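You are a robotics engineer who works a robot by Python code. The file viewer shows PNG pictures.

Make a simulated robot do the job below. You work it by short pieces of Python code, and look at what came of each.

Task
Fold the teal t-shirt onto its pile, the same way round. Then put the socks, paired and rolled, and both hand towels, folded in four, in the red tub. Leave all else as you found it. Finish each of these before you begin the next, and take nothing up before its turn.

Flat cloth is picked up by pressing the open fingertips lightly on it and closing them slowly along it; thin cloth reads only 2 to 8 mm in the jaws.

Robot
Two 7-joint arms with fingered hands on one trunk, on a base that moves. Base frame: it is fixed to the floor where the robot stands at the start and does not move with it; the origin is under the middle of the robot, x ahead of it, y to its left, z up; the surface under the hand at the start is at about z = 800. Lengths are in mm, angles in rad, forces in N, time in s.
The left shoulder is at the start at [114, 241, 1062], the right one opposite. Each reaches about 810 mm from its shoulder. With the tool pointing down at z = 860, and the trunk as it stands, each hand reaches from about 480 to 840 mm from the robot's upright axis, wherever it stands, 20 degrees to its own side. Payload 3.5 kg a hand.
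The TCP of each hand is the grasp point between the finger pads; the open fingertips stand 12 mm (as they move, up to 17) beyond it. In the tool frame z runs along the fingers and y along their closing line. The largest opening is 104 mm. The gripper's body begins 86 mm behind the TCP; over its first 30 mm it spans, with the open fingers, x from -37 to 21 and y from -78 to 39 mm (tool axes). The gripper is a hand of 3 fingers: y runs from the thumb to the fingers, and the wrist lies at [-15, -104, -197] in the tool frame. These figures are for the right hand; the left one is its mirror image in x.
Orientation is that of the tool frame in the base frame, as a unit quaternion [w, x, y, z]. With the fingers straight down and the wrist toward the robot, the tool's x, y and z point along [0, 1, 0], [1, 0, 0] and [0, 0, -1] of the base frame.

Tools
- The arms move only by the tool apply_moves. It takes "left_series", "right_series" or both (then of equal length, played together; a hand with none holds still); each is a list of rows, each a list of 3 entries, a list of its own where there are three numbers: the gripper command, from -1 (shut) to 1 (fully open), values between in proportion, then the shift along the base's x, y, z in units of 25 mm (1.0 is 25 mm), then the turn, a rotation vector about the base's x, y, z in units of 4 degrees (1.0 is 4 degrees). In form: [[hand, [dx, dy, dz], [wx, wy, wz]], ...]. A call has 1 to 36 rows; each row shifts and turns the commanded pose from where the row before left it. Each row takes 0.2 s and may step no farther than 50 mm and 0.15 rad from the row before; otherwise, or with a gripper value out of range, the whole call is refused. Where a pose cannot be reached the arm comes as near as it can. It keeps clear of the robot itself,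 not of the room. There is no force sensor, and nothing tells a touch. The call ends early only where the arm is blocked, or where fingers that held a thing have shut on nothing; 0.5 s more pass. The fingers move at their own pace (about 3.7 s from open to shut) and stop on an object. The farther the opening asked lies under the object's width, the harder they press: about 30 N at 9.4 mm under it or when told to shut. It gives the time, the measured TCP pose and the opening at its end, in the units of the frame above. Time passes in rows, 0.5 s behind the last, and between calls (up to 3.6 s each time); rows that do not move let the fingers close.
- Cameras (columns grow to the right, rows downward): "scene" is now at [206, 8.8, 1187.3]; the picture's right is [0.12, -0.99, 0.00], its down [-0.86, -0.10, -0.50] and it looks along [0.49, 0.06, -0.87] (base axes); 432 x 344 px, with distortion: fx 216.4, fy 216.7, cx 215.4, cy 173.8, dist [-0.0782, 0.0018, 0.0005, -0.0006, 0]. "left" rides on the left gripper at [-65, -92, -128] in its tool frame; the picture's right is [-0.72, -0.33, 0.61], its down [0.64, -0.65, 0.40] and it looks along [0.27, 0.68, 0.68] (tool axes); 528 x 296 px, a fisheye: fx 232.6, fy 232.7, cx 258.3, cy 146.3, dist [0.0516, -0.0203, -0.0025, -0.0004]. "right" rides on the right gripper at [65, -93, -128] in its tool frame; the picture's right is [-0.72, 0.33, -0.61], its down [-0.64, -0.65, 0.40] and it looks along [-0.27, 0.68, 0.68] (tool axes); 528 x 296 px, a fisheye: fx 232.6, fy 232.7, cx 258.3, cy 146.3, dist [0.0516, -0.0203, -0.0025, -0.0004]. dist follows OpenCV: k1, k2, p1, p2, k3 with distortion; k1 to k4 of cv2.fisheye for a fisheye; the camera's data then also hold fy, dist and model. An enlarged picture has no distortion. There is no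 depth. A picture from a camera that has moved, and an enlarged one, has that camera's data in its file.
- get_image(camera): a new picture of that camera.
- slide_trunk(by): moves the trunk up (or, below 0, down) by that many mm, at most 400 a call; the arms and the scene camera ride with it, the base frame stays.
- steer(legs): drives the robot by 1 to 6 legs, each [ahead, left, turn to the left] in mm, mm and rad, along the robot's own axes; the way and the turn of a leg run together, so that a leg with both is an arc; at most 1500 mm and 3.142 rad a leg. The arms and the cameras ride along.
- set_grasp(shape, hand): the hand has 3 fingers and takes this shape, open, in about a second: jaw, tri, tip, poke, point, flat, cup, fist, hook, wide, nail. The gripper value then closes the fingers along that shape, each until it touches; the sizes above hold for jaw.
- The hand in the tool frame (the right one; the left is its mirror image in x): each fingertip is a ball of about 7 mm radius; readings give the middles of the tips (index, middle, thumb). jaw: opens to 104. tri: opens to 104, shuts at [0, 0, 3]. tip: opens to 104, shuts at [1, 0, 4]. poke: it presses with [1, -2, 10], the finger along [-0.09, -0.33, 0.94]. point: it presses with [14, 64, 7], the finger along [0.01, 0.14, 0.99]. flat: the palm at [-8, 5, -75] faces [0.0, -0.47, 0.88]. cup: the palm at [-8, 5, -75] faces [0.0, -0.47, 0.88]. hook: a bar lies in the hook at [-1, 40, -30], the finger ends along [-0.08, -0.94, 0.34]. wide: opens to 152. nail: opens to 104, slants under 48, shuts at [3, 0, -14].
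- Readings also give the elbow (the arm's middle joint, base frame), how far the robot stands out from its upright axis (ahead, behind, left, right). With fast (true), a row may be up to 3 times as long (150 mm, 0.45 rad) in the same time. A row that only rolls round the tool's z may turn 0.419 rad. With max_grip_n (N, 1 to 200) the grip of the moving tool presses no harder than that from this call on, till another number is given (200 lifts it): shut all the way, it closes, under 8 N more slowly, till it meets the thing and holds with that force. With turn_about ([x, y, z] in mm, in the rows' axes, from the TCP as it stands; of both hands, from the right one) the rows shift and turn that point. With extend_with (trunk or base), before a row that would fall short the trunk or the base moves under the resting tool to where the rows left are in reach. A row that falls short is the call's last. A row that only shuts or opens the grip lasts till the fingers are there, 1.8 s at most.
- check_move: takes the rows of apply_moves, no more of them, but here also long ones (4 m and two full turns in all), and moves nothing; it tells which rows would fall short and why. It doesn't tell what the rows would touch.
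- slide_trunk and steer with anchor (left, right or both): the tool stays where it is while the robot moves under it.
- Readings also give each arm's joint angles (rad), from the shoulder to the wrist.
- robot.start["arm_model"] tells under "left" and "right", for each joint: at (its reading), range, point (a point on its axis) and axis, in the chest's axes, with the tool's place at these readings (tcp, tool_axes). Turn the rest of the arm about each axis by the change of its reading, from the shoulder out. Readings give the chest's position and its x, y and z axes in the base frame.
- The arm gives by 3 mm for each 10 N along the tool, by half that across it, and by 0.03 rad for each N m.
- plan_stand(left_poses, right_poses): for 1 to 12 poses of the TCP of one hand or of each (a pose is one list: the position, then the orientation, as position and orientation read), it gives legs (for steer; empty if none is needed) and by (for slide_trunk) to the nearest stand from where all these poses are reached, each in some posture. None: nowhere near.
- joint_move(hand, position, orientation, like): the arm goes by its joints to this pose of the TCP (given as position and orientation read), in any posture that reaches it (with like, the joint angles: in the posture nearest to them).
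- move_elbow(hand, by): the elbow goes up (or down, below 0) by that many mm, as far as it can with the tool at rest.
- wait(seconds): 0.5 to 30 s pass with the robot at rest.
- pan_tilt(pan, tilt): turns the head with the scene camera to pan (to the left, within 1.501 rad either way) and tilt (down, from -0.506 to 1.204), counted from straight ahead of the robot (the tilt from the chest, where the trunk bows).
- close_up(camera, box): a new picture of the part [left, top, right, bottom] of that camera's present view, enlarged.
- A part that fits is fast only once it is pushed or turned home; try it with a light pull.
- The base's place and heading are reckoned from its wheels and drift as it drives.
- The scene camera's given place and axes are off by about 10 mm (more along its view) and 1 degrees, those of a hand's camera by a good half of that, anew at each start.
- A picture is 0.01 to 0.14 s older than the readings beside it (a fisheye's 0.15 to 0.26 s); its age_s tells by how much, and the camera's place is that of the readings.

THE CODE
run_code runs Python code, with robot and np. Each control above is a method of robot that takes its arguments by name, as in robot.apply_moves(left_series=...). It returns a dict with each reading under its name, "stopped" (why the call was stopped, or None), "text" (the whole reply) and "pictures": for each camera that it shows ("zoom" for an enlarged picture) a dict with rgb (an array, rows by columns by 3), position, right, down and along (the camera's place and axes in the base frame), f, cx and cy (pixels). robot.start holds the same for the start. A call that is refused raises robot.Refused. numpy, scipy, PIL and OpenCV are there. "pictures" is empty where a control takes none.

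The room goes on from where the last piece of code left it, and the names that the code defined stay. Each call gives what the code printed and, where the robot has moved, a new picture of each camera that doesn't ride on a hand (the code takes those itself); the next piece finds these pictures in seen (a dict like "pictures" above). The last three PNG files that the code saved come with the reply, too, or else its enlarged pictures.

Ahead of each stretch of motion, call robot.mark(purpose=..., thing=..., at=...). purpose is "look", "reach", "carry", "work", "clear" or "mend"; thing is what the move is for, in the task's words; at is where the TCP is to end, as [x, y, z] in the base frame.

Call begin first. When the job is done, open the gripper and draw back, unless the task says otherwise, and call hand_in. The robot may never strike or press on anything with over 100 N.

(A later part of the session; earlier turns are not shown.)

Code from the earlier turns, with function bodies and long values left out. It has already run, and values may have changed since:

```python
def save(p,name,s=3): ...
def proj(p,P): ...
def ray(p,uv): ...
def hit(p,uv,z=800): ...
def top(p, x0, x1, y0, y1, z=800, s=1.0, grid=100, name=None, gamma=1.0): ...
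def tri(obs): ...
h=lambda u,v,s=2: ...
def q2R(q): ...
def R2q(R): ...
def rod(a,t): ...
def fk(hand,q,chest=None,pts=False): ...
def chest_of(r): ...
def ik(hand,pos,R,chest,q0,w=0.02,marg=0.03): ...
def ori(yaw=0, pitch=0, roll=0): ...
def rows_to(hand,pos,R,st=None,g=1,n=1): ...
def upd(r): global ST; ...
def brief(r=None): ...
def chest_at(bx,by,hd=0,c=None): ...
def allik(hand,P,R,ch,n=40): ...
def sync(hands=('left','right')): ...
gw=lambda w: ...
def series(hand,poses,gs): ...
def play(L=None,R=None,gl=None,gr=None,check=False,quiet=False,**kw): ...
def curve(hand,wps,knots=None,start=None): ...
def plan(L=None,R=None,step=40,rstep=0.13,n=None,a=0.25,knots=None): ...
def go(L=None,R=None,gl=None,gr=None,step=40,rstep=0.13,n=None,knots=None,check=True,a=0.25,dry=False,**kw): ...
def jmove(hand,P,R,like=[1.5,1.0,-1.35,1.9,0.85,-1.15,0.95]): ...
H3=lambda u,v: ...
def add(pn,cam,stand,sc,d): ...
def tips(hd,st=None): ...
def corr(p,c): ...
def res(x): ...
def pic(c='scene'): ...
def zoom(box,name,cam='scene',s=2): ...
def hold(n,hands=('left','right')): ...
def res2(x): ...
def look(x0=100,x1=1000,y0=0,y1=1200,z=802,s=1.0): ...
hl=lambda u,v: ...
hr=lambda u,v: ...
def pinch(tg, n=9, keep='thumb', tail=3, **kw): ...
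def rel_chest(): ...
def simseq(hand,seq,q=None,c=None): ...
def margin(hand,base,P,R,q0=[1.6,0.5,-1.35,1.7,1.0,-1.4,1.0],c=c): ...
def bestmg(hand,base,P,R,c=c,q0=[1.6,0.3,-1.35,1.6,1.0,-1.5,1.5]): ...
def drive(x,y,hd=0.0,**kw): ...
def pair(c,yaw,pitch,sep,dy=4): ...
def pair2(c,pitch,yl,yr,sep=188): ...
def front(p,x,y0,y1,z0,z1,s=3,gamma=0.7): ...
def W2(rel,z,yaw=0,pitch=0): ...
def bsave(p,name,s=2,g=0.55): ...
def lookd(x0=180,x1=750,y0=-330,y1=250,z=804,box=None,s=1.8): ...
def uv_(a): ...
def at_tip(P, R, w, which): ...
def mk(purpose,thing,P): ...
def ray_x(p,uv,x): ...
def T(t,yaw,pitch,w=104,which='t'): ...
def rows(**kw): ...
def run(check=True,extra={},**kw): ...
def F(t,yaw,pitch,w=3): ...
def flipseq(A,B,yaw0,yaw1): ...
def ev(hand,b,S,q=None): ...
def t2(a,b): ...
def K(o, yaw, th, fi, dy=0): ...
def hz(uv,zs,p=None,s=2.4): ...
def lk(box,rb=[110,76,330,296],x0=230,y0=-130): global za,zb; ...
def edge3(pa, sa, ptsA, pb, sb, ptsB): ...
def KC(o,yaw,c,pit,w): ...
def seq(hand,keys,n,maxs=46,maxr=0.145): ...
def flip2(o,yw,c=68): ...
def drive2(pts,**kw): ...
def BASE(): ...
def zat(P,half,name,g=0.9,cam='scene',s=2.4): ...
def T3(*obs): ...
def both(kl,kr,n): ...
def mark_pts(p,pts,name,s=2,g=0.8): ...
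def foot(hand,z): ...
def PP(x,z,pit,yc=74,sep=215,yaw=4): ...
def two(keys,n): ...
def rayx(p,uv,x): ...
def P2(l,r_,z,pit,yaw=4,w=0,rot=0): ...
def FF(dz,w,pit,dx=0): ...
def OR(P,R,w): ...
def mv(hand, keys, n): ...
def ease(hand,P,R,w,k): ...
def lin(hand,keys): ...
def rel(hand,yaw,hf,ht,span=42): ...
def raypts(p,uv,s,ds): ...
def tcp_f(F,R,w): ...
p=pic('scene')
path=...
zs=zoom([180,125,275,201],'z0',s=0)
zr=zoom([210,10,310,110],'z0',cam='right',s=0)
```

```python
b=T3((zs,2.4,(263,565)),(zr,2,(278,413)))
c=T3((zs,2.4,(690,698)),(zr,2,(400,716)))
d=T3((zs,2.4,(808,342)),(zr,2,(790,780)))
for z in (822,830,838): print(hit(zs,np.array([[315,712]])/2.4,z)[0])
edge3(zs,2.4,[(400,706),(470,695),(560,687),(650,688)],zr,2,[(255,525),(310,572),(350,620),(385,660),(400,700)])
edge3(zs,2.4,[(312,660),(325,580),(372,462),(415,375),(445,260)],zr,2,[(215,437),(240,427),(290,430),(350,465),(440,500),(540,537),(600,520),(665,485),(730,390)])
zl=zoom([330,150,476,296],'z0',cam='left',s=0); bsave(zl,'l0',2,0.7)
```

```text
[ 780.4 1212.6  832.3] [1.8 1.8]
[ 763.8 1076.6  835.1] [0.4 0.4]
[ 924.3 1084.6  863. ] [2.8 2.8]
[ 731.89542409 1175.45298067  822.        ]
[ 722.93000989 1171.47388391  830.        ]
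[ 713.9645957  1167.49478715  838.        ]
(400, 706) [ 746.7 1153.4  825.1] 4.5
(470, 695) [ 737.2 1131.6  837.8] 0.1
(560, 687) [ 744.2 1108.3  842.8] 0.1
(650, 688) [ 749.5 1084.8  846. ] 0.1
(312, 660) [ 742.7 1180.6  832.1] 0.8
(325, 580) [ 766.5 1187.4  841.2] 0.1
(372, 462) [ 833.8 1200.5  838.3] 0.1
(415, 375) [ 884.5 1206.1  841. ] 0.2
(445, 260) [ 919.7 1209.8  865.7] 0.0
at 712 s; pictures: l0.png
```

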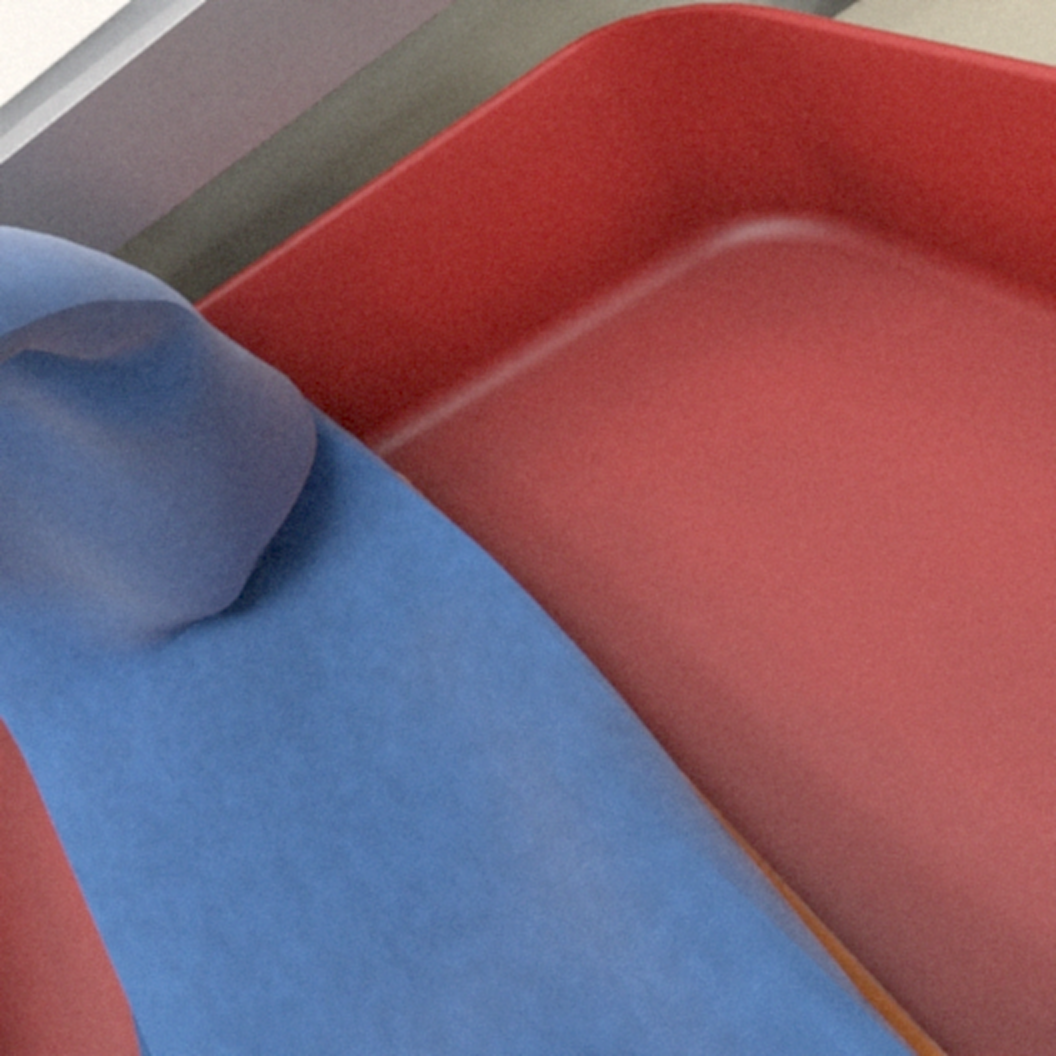

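```python
path=[(866,1147,1060),(845,1145,1100),(820,1143,1138),(792,1141,1172),(762,1139,1202),(730,1136,1222),(702,1134,1226),(686,1132,1220),(681,1132,1205),(680,1132,1190),(680,1132,1180)]
mk('mend','blue hand towel',path[-1])
r=run(left=lin('left',[(P,-2,30) for P in path]))
```

```text
left err [ 0.  -1.3  0.3] w 4.5 [[-6.7, 7.8, 3.1], [9.3, 10.2, 4.0], [3.8, -6.4, 1.3]] None
at 715 s; pictures: scene
```

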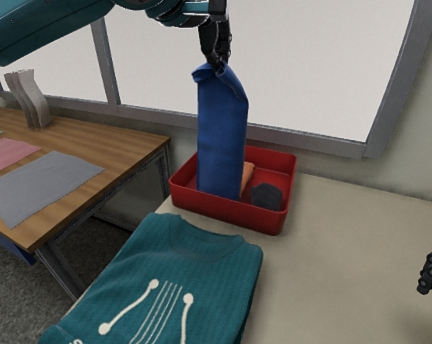

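```python
zs=zoom([175,135,270,211],'z0',s=0); bsave(zs,'s0',2.4,0.75)
zr=zoom([190,0,300,110],'z0',cam='right',s=0); bsave(zr,'r0',2,0.7)
```

```text
at 716 s; pictures: s0.png, r0.png
```

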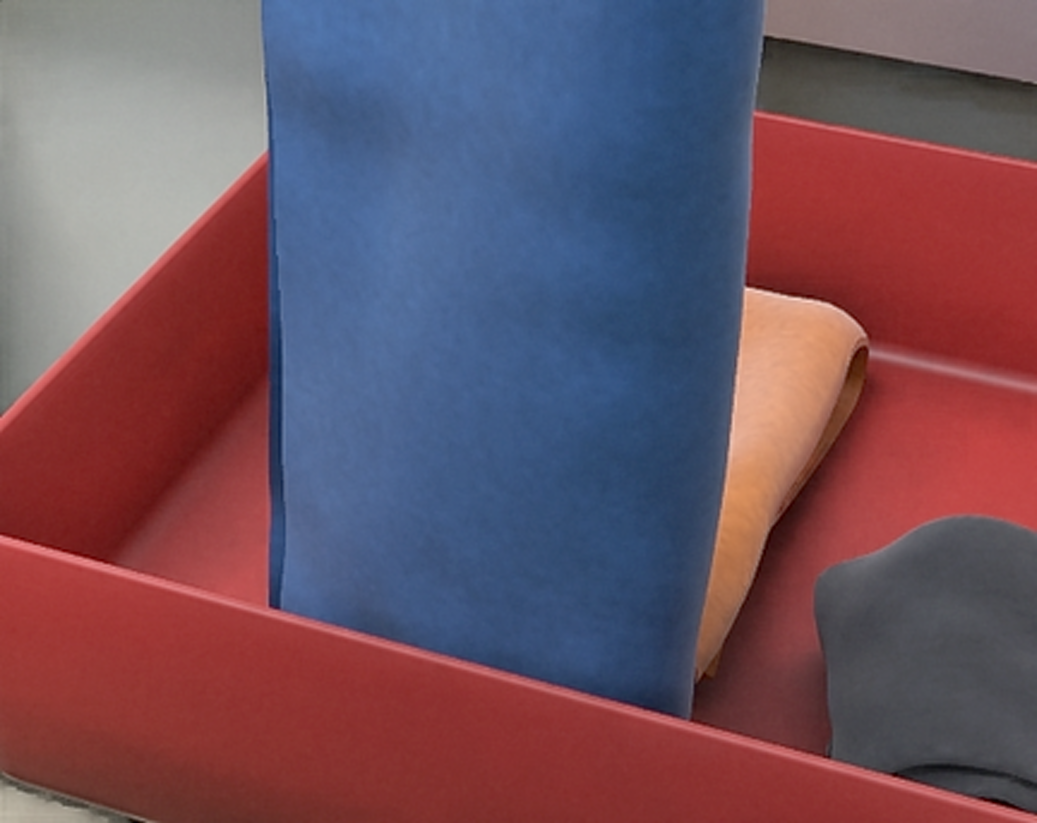

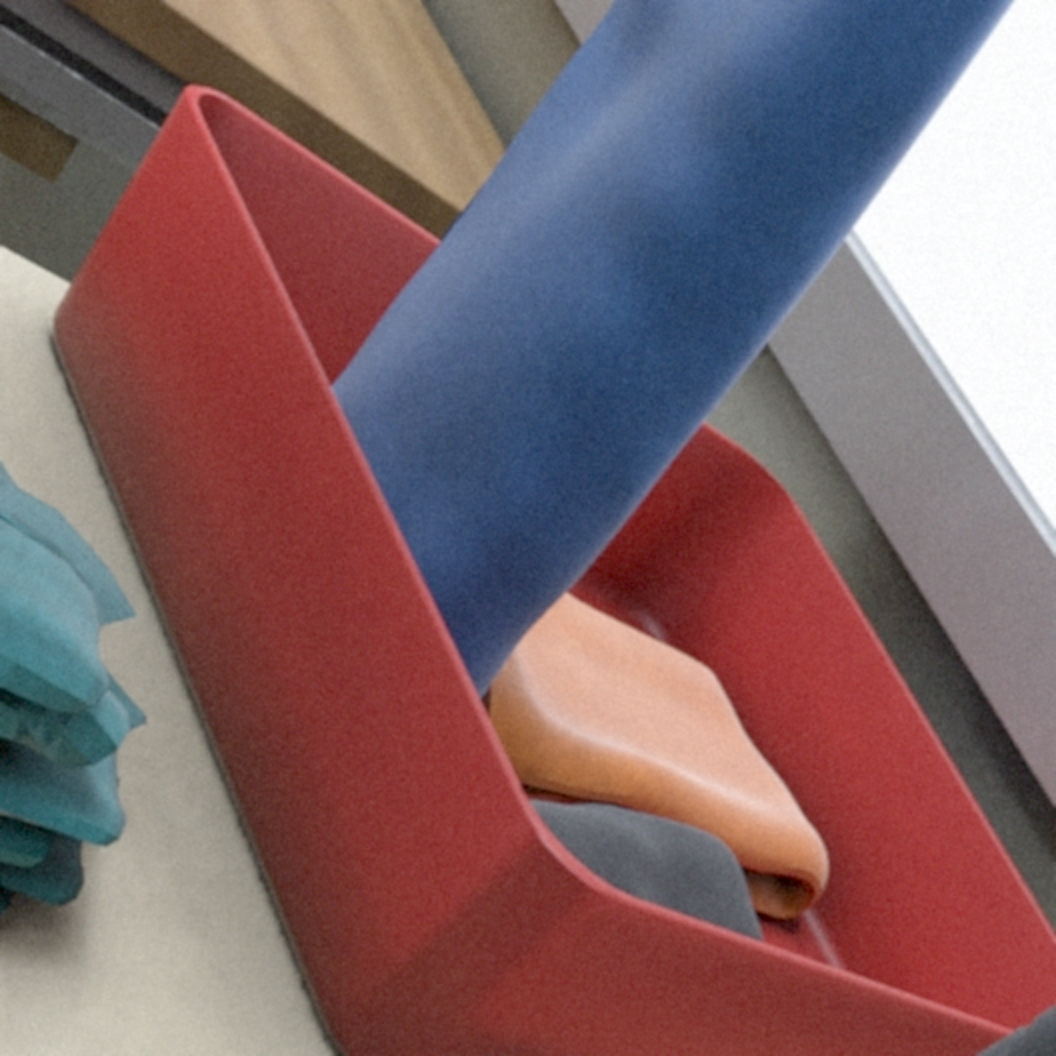

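```python
path=[(697,1134,1180),(720,1138,1179),(745,1144,1177),(770,1150,1174),(795,1156,1169),(815,1160,1163)]
mk('carry','blue hand towel',path[-1])
r=run(left=lin('left',[(P,-2,30) for P in path]))
zs=zoom([175,135,270,211],'z0',s=0); bsave(zs,'s0',2.4,0.75)
zr=zoom([190,0,300,110],'z0',cam='right',s=0); bsave(zr,'r0',2,0.7)
```

```text
left err [-0.5 -0.8  0.2] w 4.5 [[-6.7, 7.8, 3.1], [9.3, 10.2, 4.0], [3.8, -6.4, 1.3]] None
at 718 s; pictures: scene, s0.png, r0.png
```

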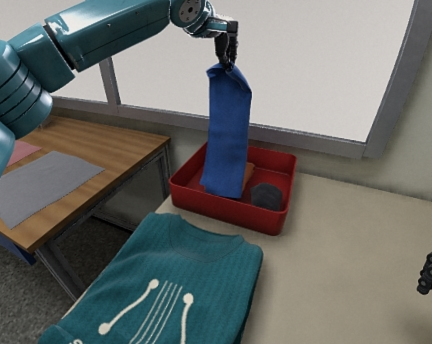

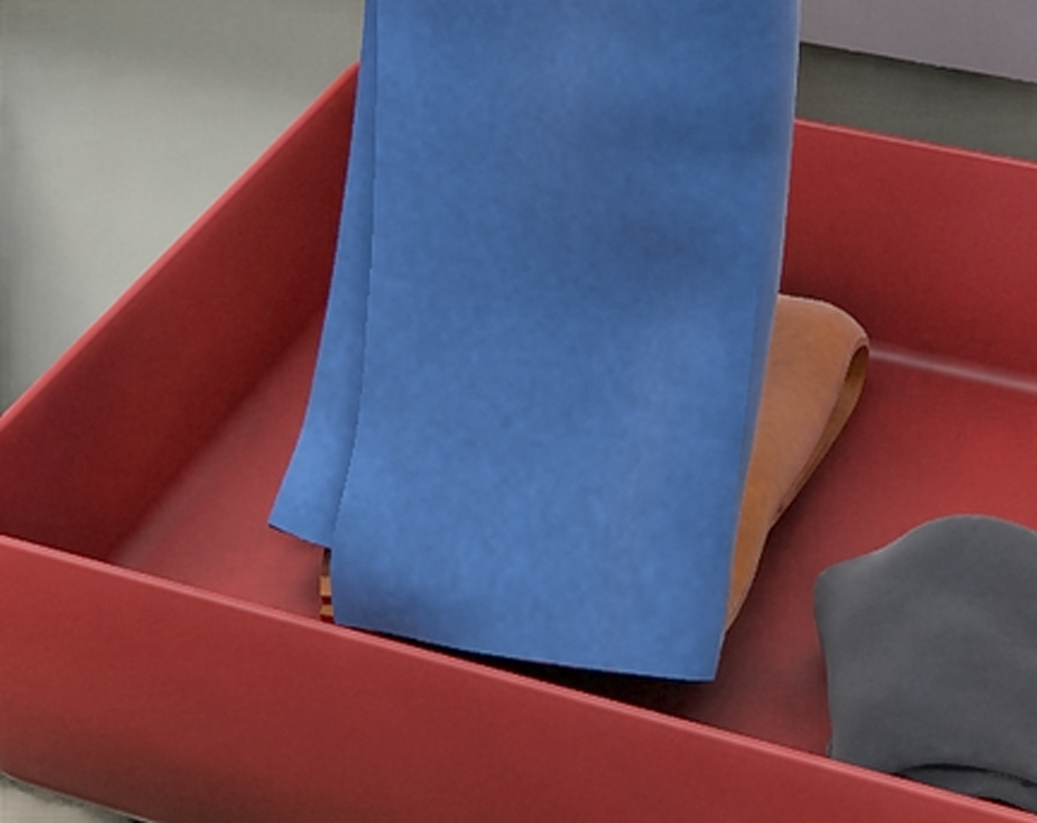

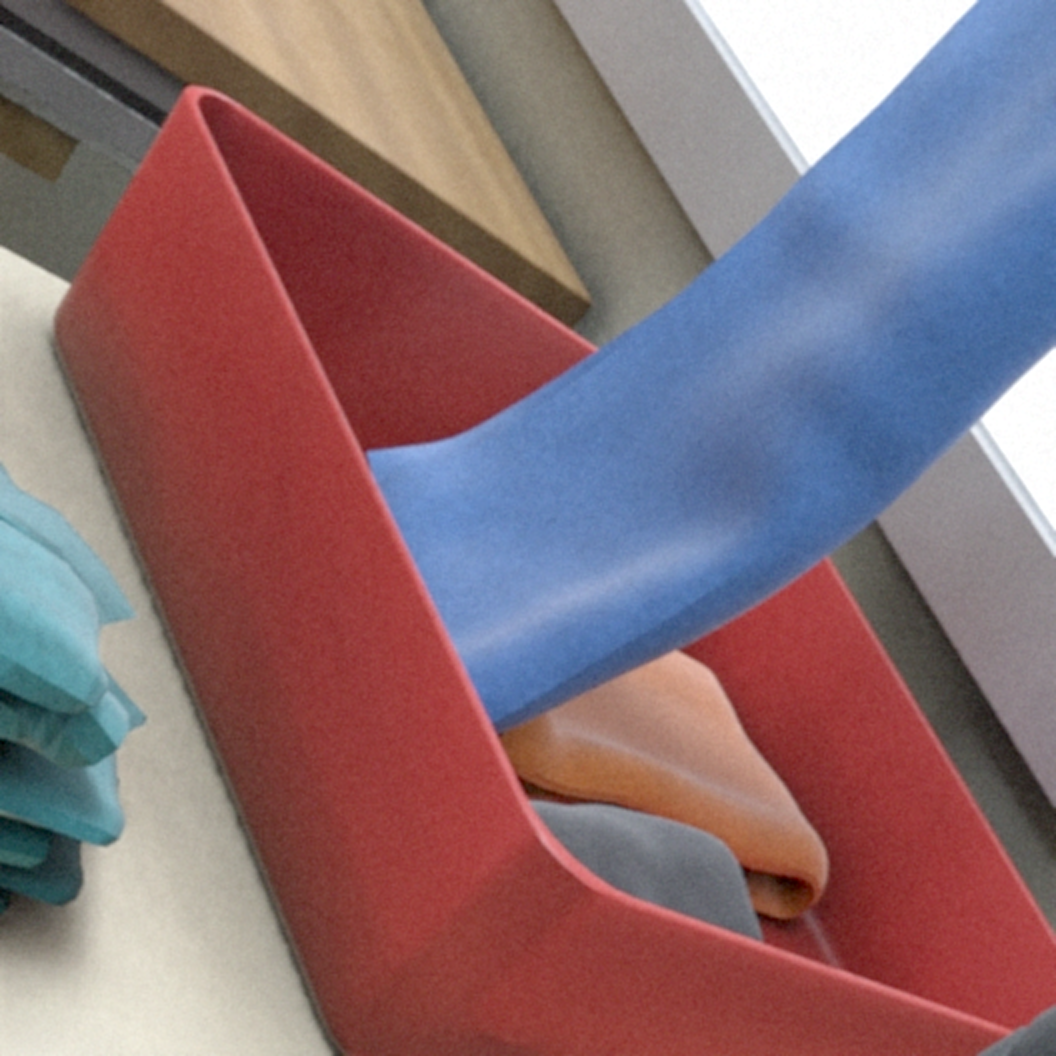

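```python
for z in (815,822,830,838): print(z,hit(zs,np.array([[270,524],[336,622],[715,680]])/2.4,z).round(0).tolist())
edge3(zs,2.4,[(717,670),(728,600),(745,480),(770,330),(793,130)],zr,2,[(497,732),(560,700),(680,650),(760,605),(880,520),(970,430),(1050,350)])
edge3(zs,2.4,[(280,500),(305,425),(325,320),(345,170),(362,30)],zr,2,[(368,452),(440,442),(490,420),(600,350),(680,293),(770,212),(880,105),(975,0)])
```

```text
815 [[762.0, 1221.0, 815.0], [728.0, 1184.0, 815.0], [746.0, 1079.0, 815.0]]
822 [[754.0, 1217.0, 822.0], [721.0, 1181.0, 822.0], [738.0, 1077.0, 822.0]]
830 [[745.0, 1212.0, 830.0], [712.0, 1177.0, 830.0], [729.0, 1075.0, 830.0]]
838 [[735.0, 1207.0, 838.0], [703.0, 1172.0, 838.0], [720.0, 1073.0, 838.0]]
(717, 670) [ 731.8 1073.7  835.6] 3.2
(728, 600) [ 743.8 1076.8  845.5] 0.1
(745, 480) [ 765.5 1080.6  869.2] 0.2
(770, 330) [ 789.5 1083.4  902. ] 0.1
(793, 130) [ 810.2 1087.7  950.9] 0.2
(280, 500) [ 748.2 1210.5  836.4] 0.1
(305, 425) [ 766.3 1210.8  850.8] 0.2
(325, 320) [ 781.8 1210.9  877.9] 0.0
(345, 170) [ 799.7 1212.   917.7] 0.2
(362, 30) [ 809.2 1210.7  957. ] 0.1
at 718 s; pictures: none, as the robot has not moved
```

```python
path=[(826,1162,1138),(840,1162,1108),(854,1160,1076),(867,1157,1044),(876,1154,1015)]
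mk('carry','blue hand towel',path[-1])
r=run(left=lin('left',[(P,-2,30) for P in path]))
zs=zoom([180,130,275,206],'z0',s=0); bsave(zs,'s0',2.4,0.75)
zr=zoom([210,10,310,110],'z0',cam='right',s=0); bsave(zr,'r0',2,0.7)
```

```text
left err [-0.4 -1.2  0.4] w 4.5 [[-6.7, 7.8, 3.1], [9.3, 10.2, 4.0], [3.8, -6.4, 1.3]] None
at 720 s; pictures: scene, s0.png, r0.png
```

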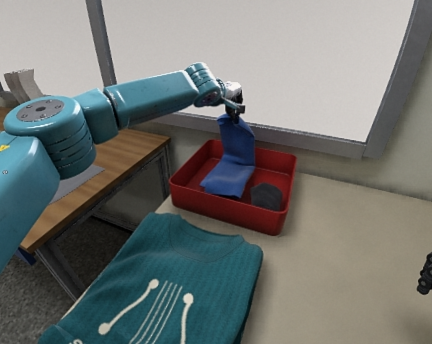

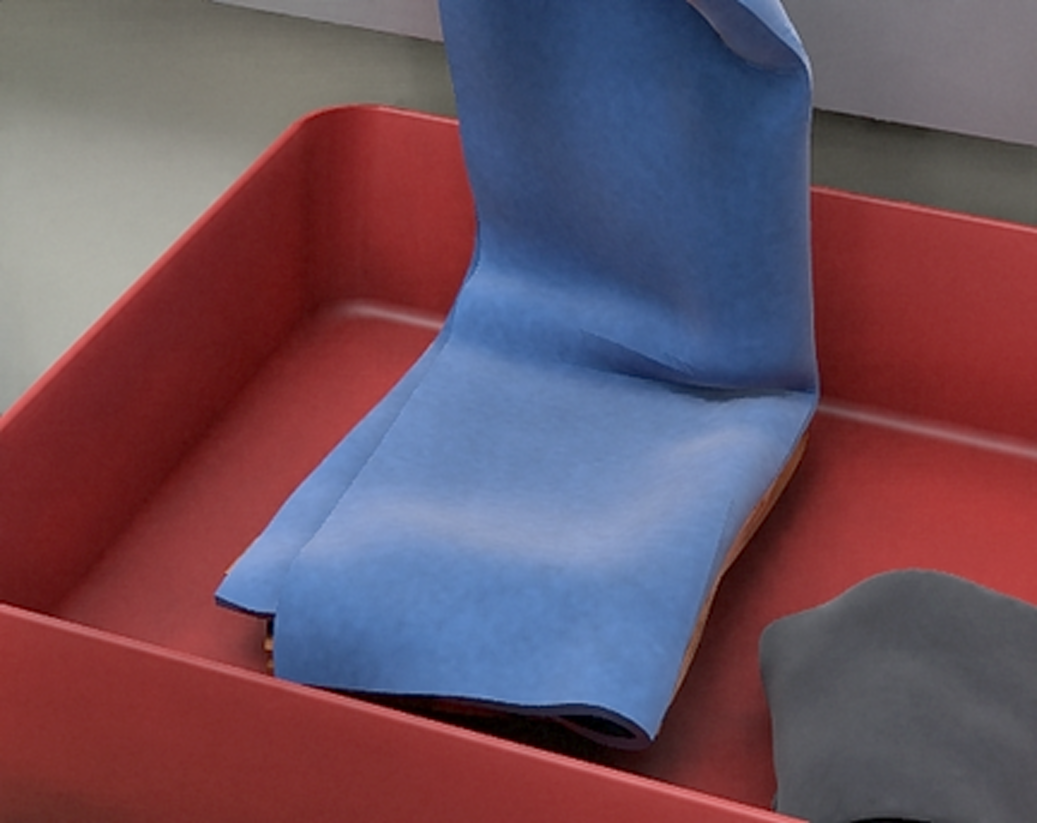

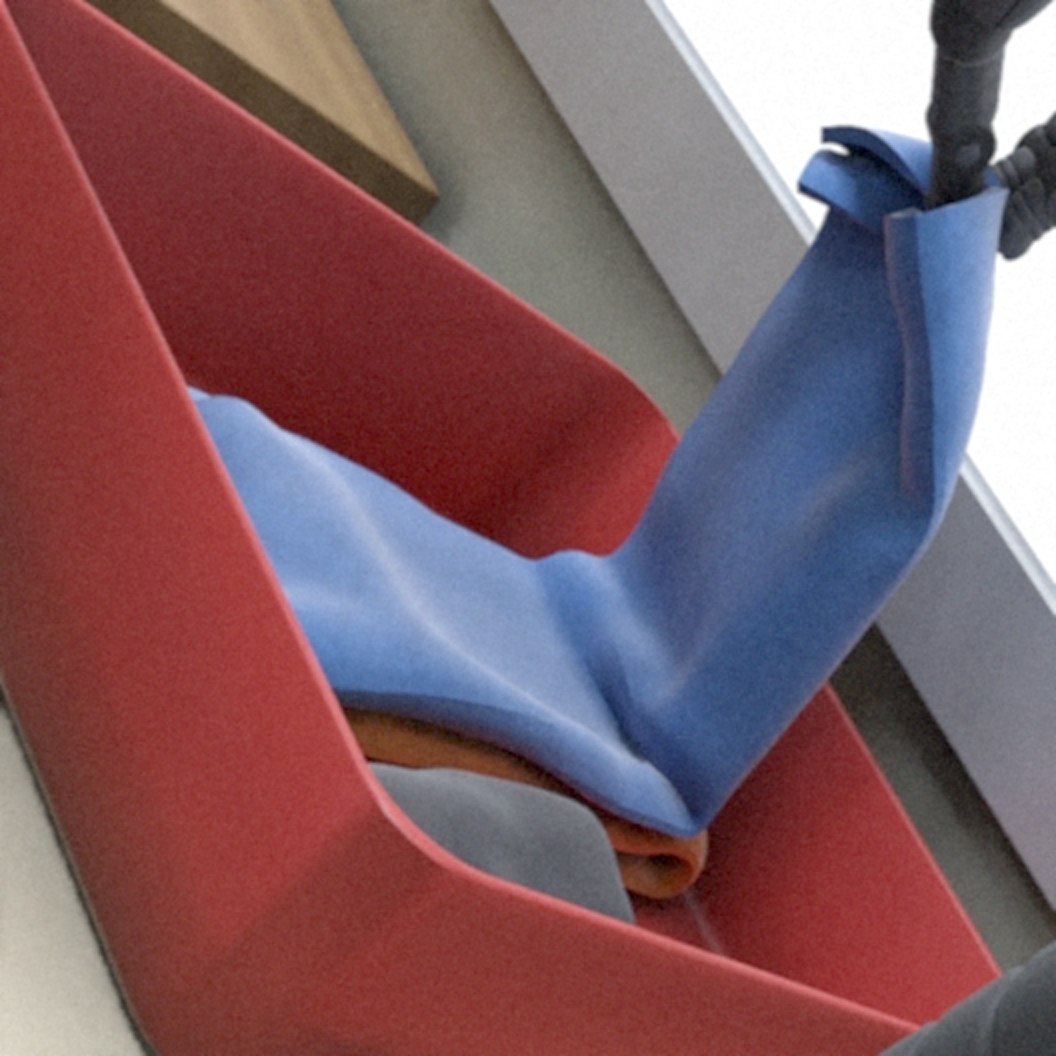

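```python
for z in (822,830,838,846): print(z,hit(zs,np.array([[218,598],[277,680],[470,697],[653,738]])/2.4,z).round(0).tolist())
T3((zs,2.4,(817,397)),(zr,2,(695,833)))
edge3(zs,2.4,[(665,705),(695,625),(725,555),(770,485)],zr,2,[(335,708),(420,718),(500,745),(560,785),(620,817),(690,836)])
edge3(zs,2.4,[(280,610),(300,548),(370,455),(440,340),(472,270)],zr,2,[(190,388),(240,398),(280,428),(350,460),(440,515),(538,558),(570,550),(610,555),(640,520)])
zl=zoom([200,130,366,296],'z0',cam='left',s=0); bsave(zl,'l0',2,0.7)
zt=zat((876,1154,1000),22,'s1',g=0.7)
```

```text
822 [[746.0, 1212.0, 822.0], [719.0, 1181.0, 822.0], [733.0, 1129.0, 822.0], [736.0, 1078.0, 822.0]]
830 [[736.0, 1208.0, 830.0], [710.0, 1177.0, 830.0], [724.0, 1126.0, 830.0], [727.0, 1076.0, 830.0]]
838 [[727.0, 1203.0, 838.0], [701.0, 1173.0, 838.0], [715.0, 1123.0, 838.0], [718.0, 1074.0, 838.0]]
846 [[718.0, 1198.0, 846.0], [693.0, 1169.0, 846.0], [706.0, 1120.0, 846.0], [709.0, 1072.0, 846.0]]
[ 894.8 1073.1  839.5] [1. 1.]
(665, 705) [ 743.6 1077.2  829.2] 0.9
(695, 625) [ 770.1 1077.4  836.4] 0.2
(725, 555) [ 801.3 1077.9  838.6] 0.2
(770, 485) [ 846.7 1075.9  834.5] 0.0
(280, 610) [ 728.5 1183.9  839.9] 1.1
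(300, 548) [ 752.4 1189.   842.2] 0.0
(370, 455) [ 804.4 1189.1  841.6] 0.0
(440, 340) [ 876.4 1194.5  840.2] 0.2
(472, 270) [ 905.2 1194.4  851.5] 0.1
at 721 s; pictures: l0.png, z0.png, s1.png
```

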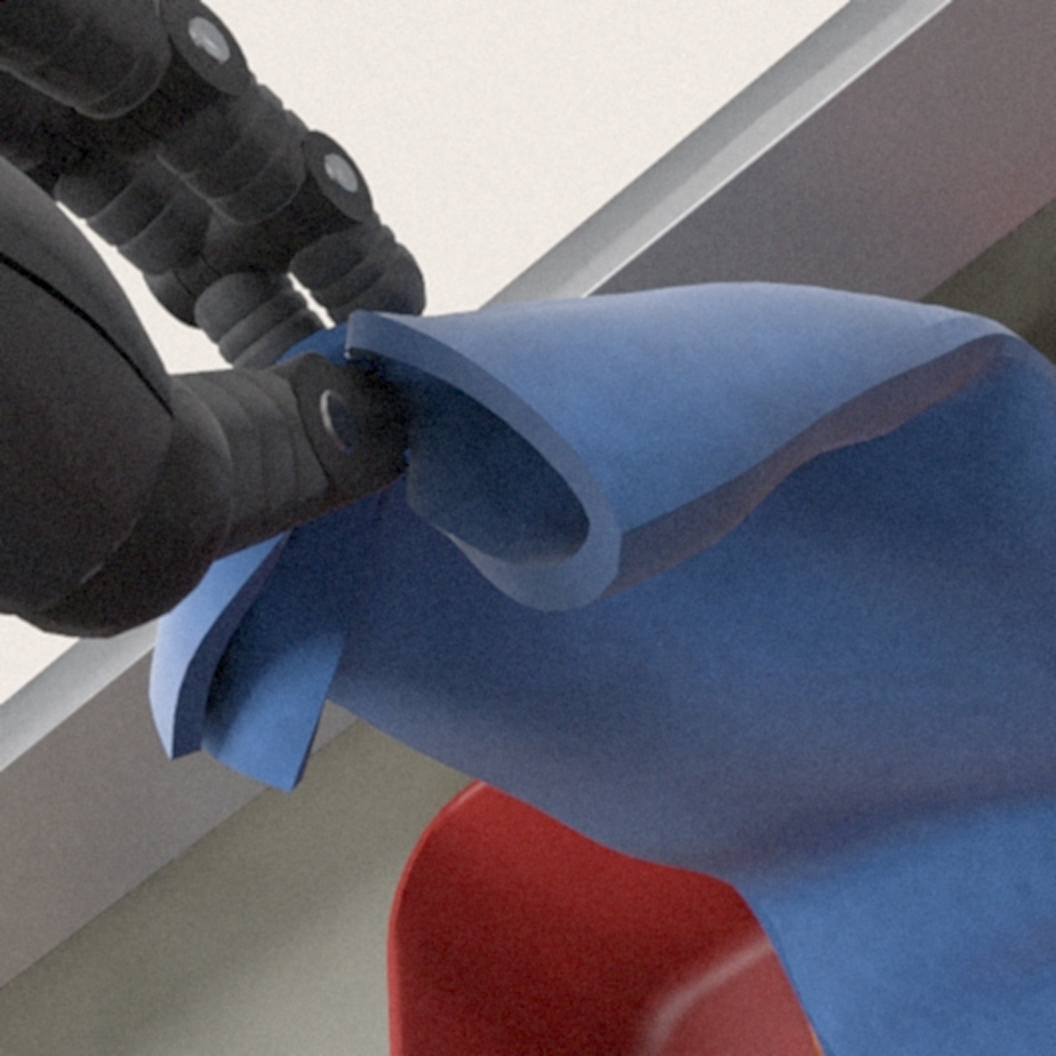

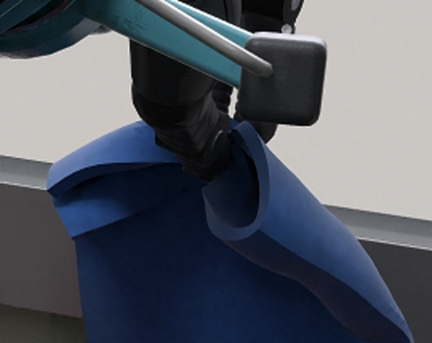

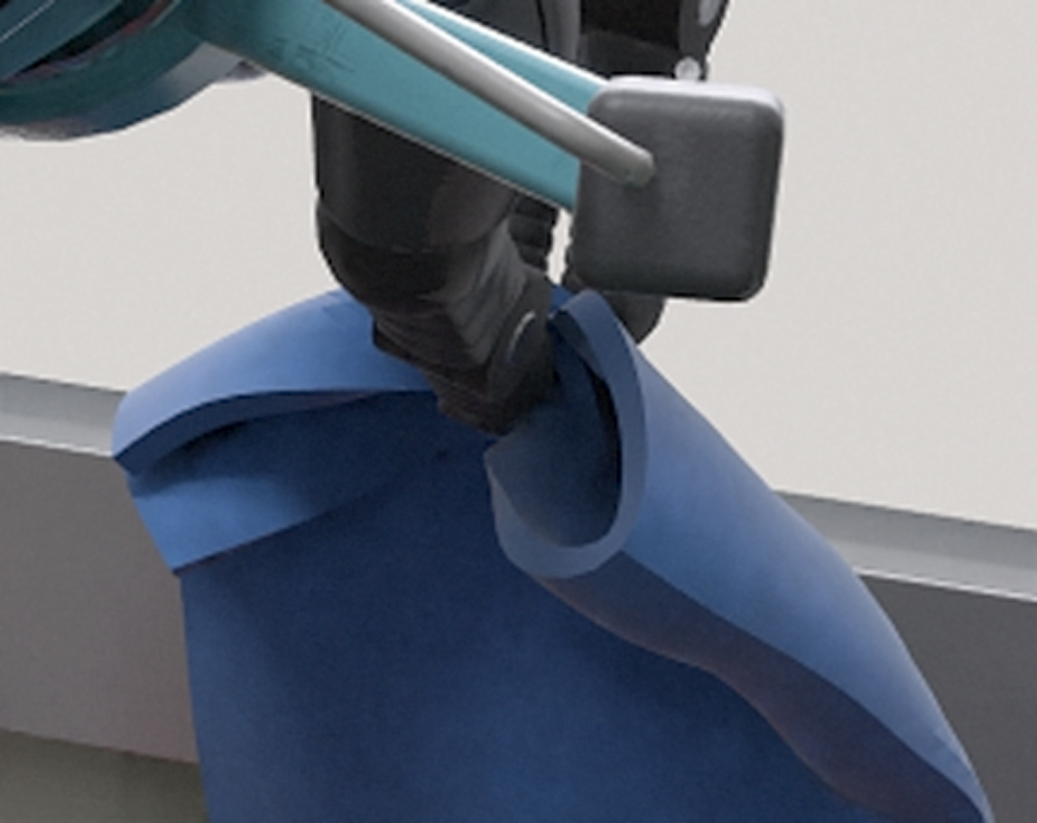

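```python
mk('work','blue hand towel',(785,1139,928))
kl=[((866,1151,1000),-2,30),((848,1148,985),-2,29),((828,1145,968),-2,27),((806,1142,949),-1,25),((785,1139,932),0,23)]
r=run(left=lin('left',kl))
zs=zoom([180,130,275,206],'z0',s=0); bsave(zs,'s0',2.4,0.75)
zr=zoom([210,10,310,110],'z0',cam='right',s=0); bsave(zr,'r0',2,0.7)
zl=zoom([220,100,416,296],'z0',cam='left',s=0); bsave(zl,'l0',2,0.7)
```

```text
left err [-0.5 -1.   0.2] w 4.5 [[-6.7, 7.8, 3.1], [9.3, 10.2, 4.0], [3.8, -6.8, 2.5]] None
at 723 s; pictures: scene, s0.png, r0.png, l0.png
```

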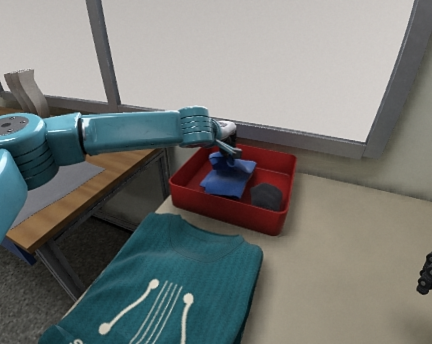

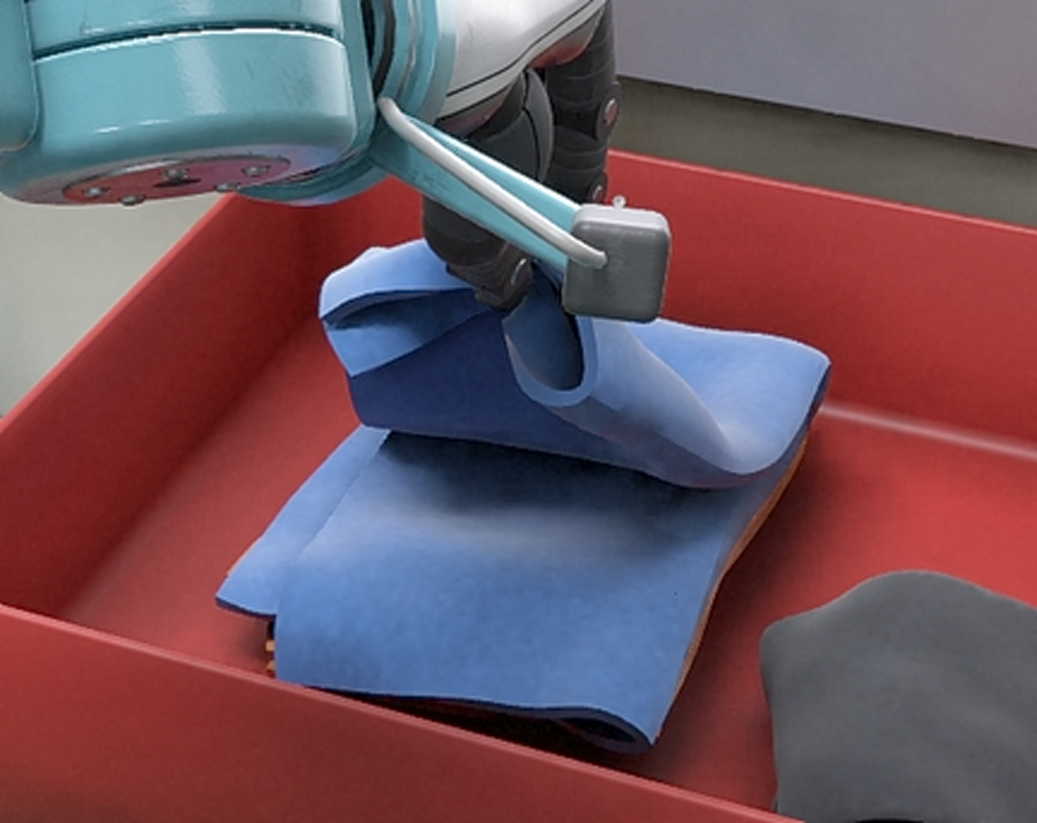

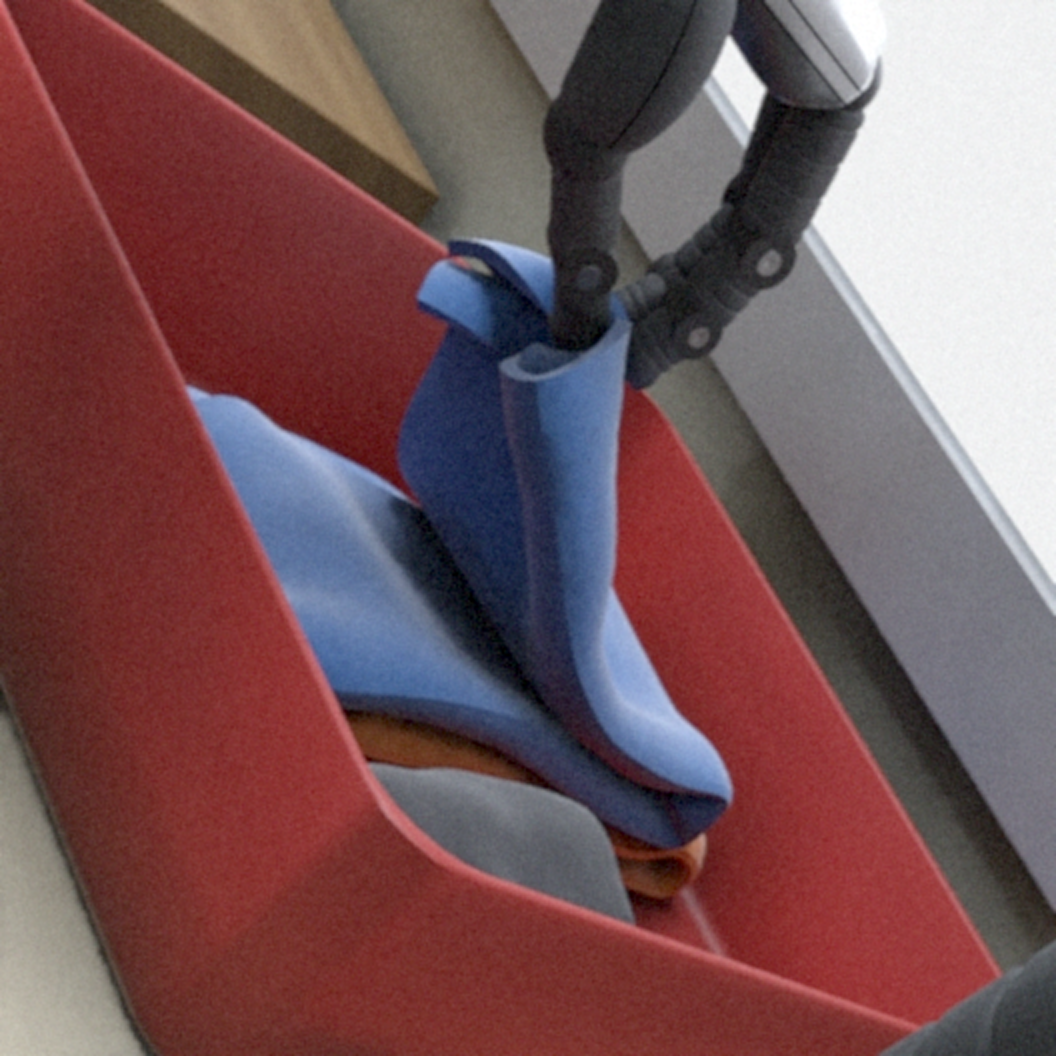

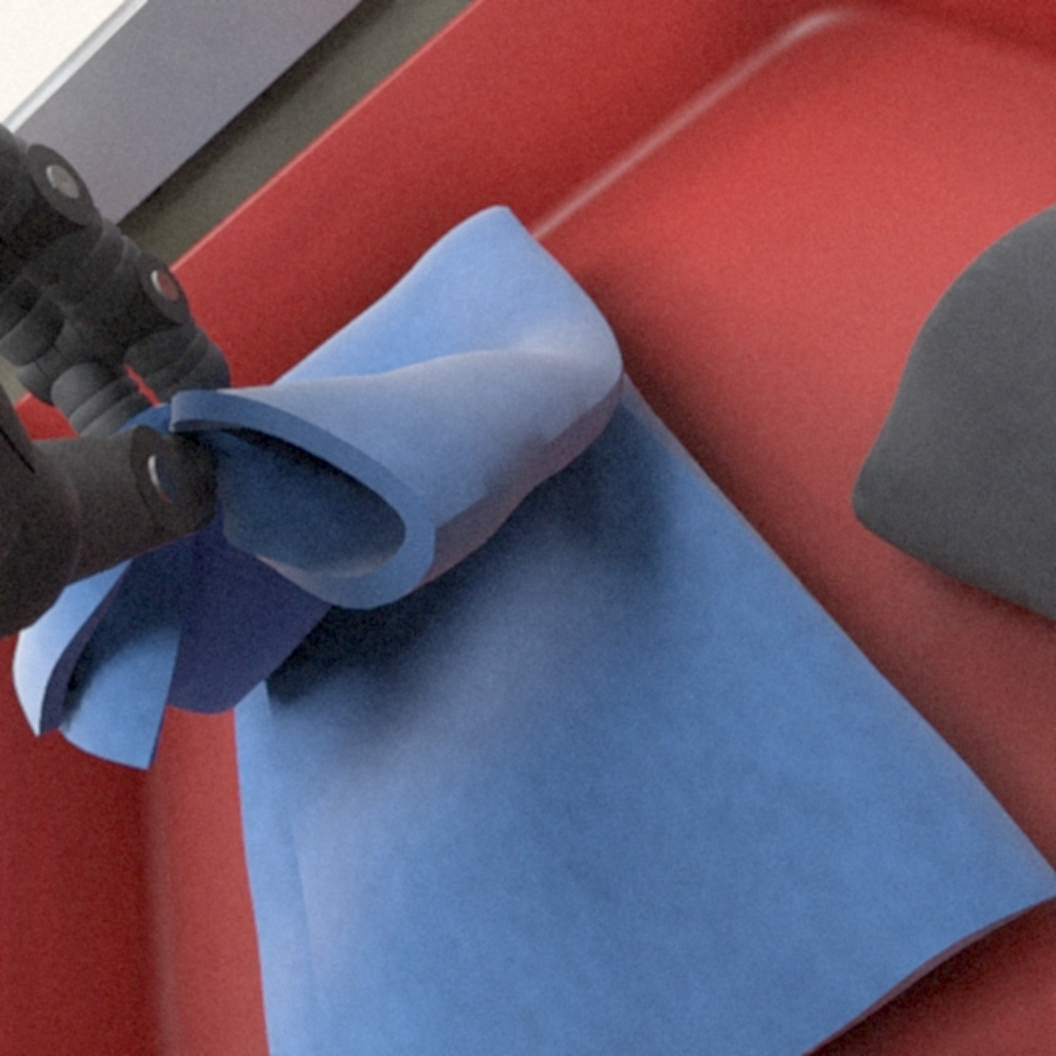

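```python
mk('work','blue hand towel',(752,1136,897))
kl=[((775,1138,923),0,19),((766,1137,914),0,15),((758,1136,905),0,12),((752,1136,897),0,10)]
r=run(left=lin('left',kl),extra=dict(max_grip_n=8))
zs=zoom([180,130,275,206],'z0',s=0); bsave(zs,'s0',2.4,0.75)
zr=zoom([210,10,310,110],'z0',cam='right',s=0); bsave(zr,'r0',2,0.7)
zl=zoom([190,100,386,296],'z0',cam='left',s=0); bsave(zl,'l0',2,0.7)
```

```text
left err [-0.6 -1.3  0.4] w 2.0 [[-5.5, 8.6, 3.7], [10.6, 9.4, 4.3], [3.3, -8.8, 2.8]] None
at 724 s; pictures: scene, s0.png, r0.png, l0.png
```

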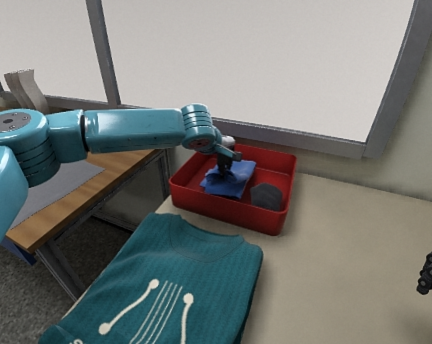

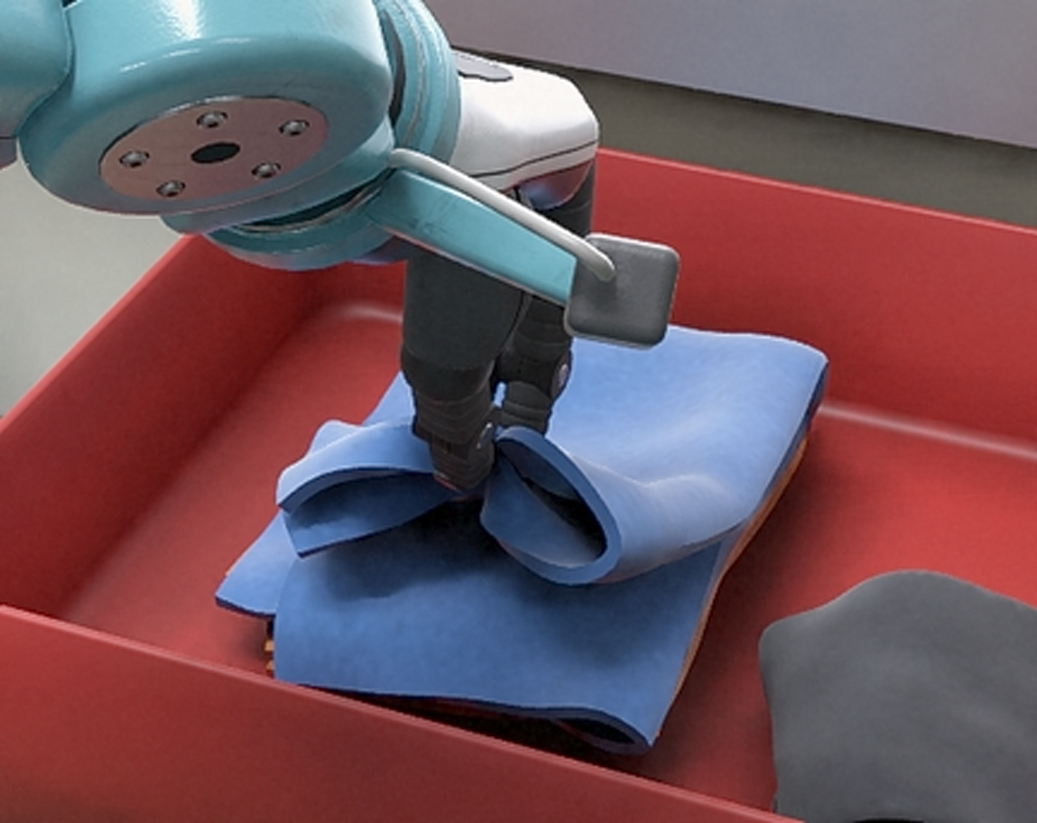

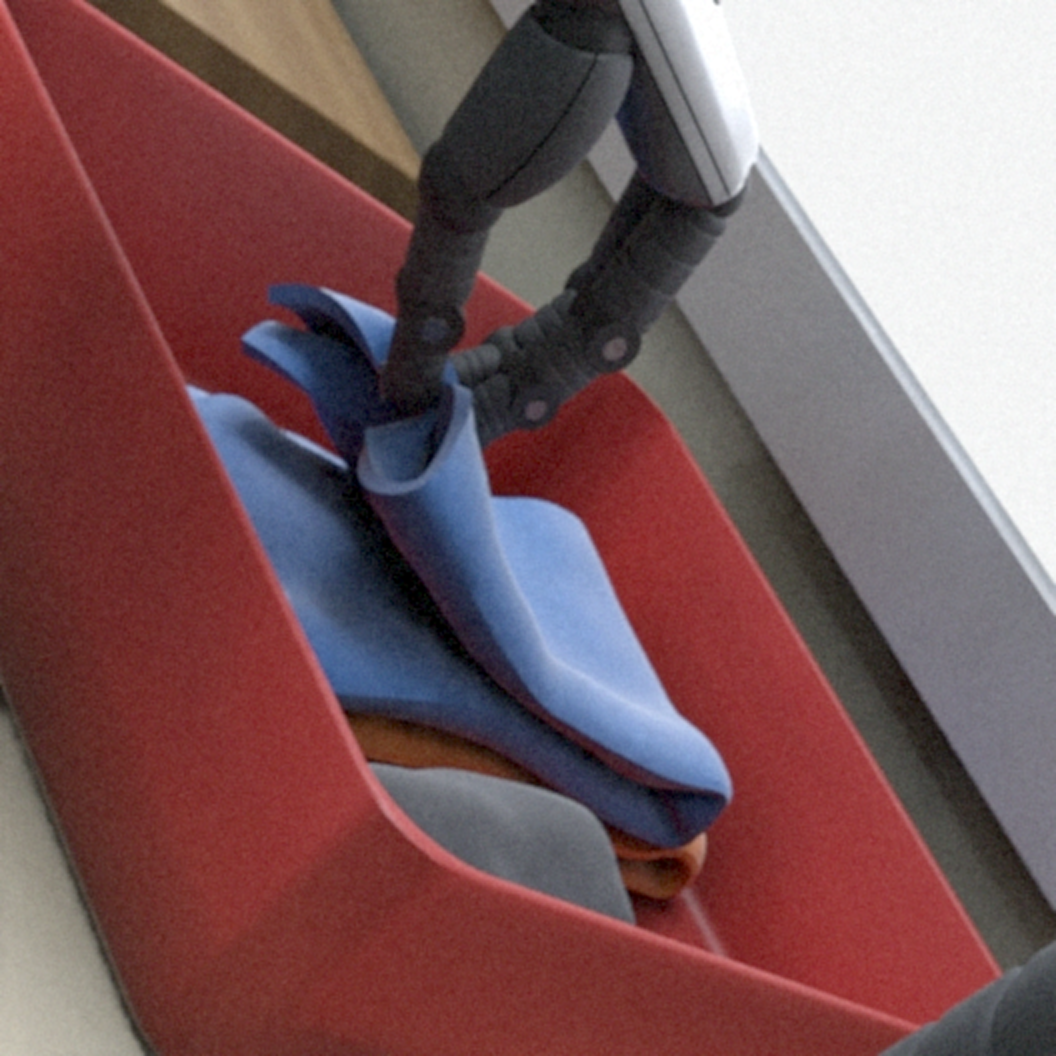

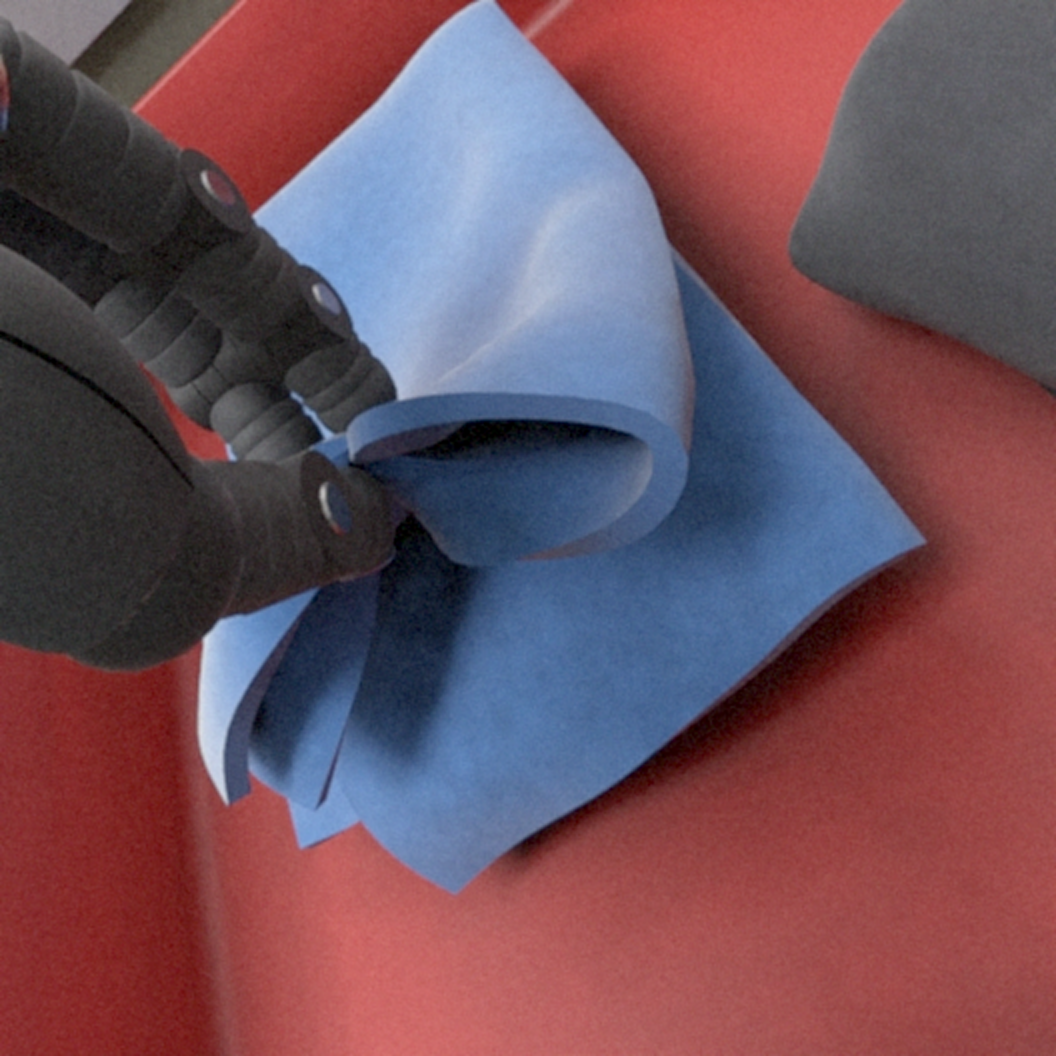

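```python
mk('work','blue hand towel',(736,1137,884))
kl=[((746,1136,892),0,9),((740,1137,887),0,8),((736,1137,884),0,8)]
r=run(left=lin('left',kl),extra=dict(max_grip_n=6))
zs=zoom([180,130,275,206],'z0',s=0); bsave(zs,'s0',2.4,0.75)
zr=zoom([210,10,310,110],'z0',cam='right',s=0); bsave(zr,'r0',2,0.7)
zl=zoom([190,80,386,276],'z0',cam='left',s=0); bsave(zl,'l0',2,0.7)
```

```text
left err [-0.2 -1.5  0.6] w 2.2 [[-5.5, 8.6, 3.7], [10.6, 9.4, 4.3], [3.3, -8.8, 2.8]] None
at 725 s; pictures: scene, s0.png, r0.png, l0.png
```

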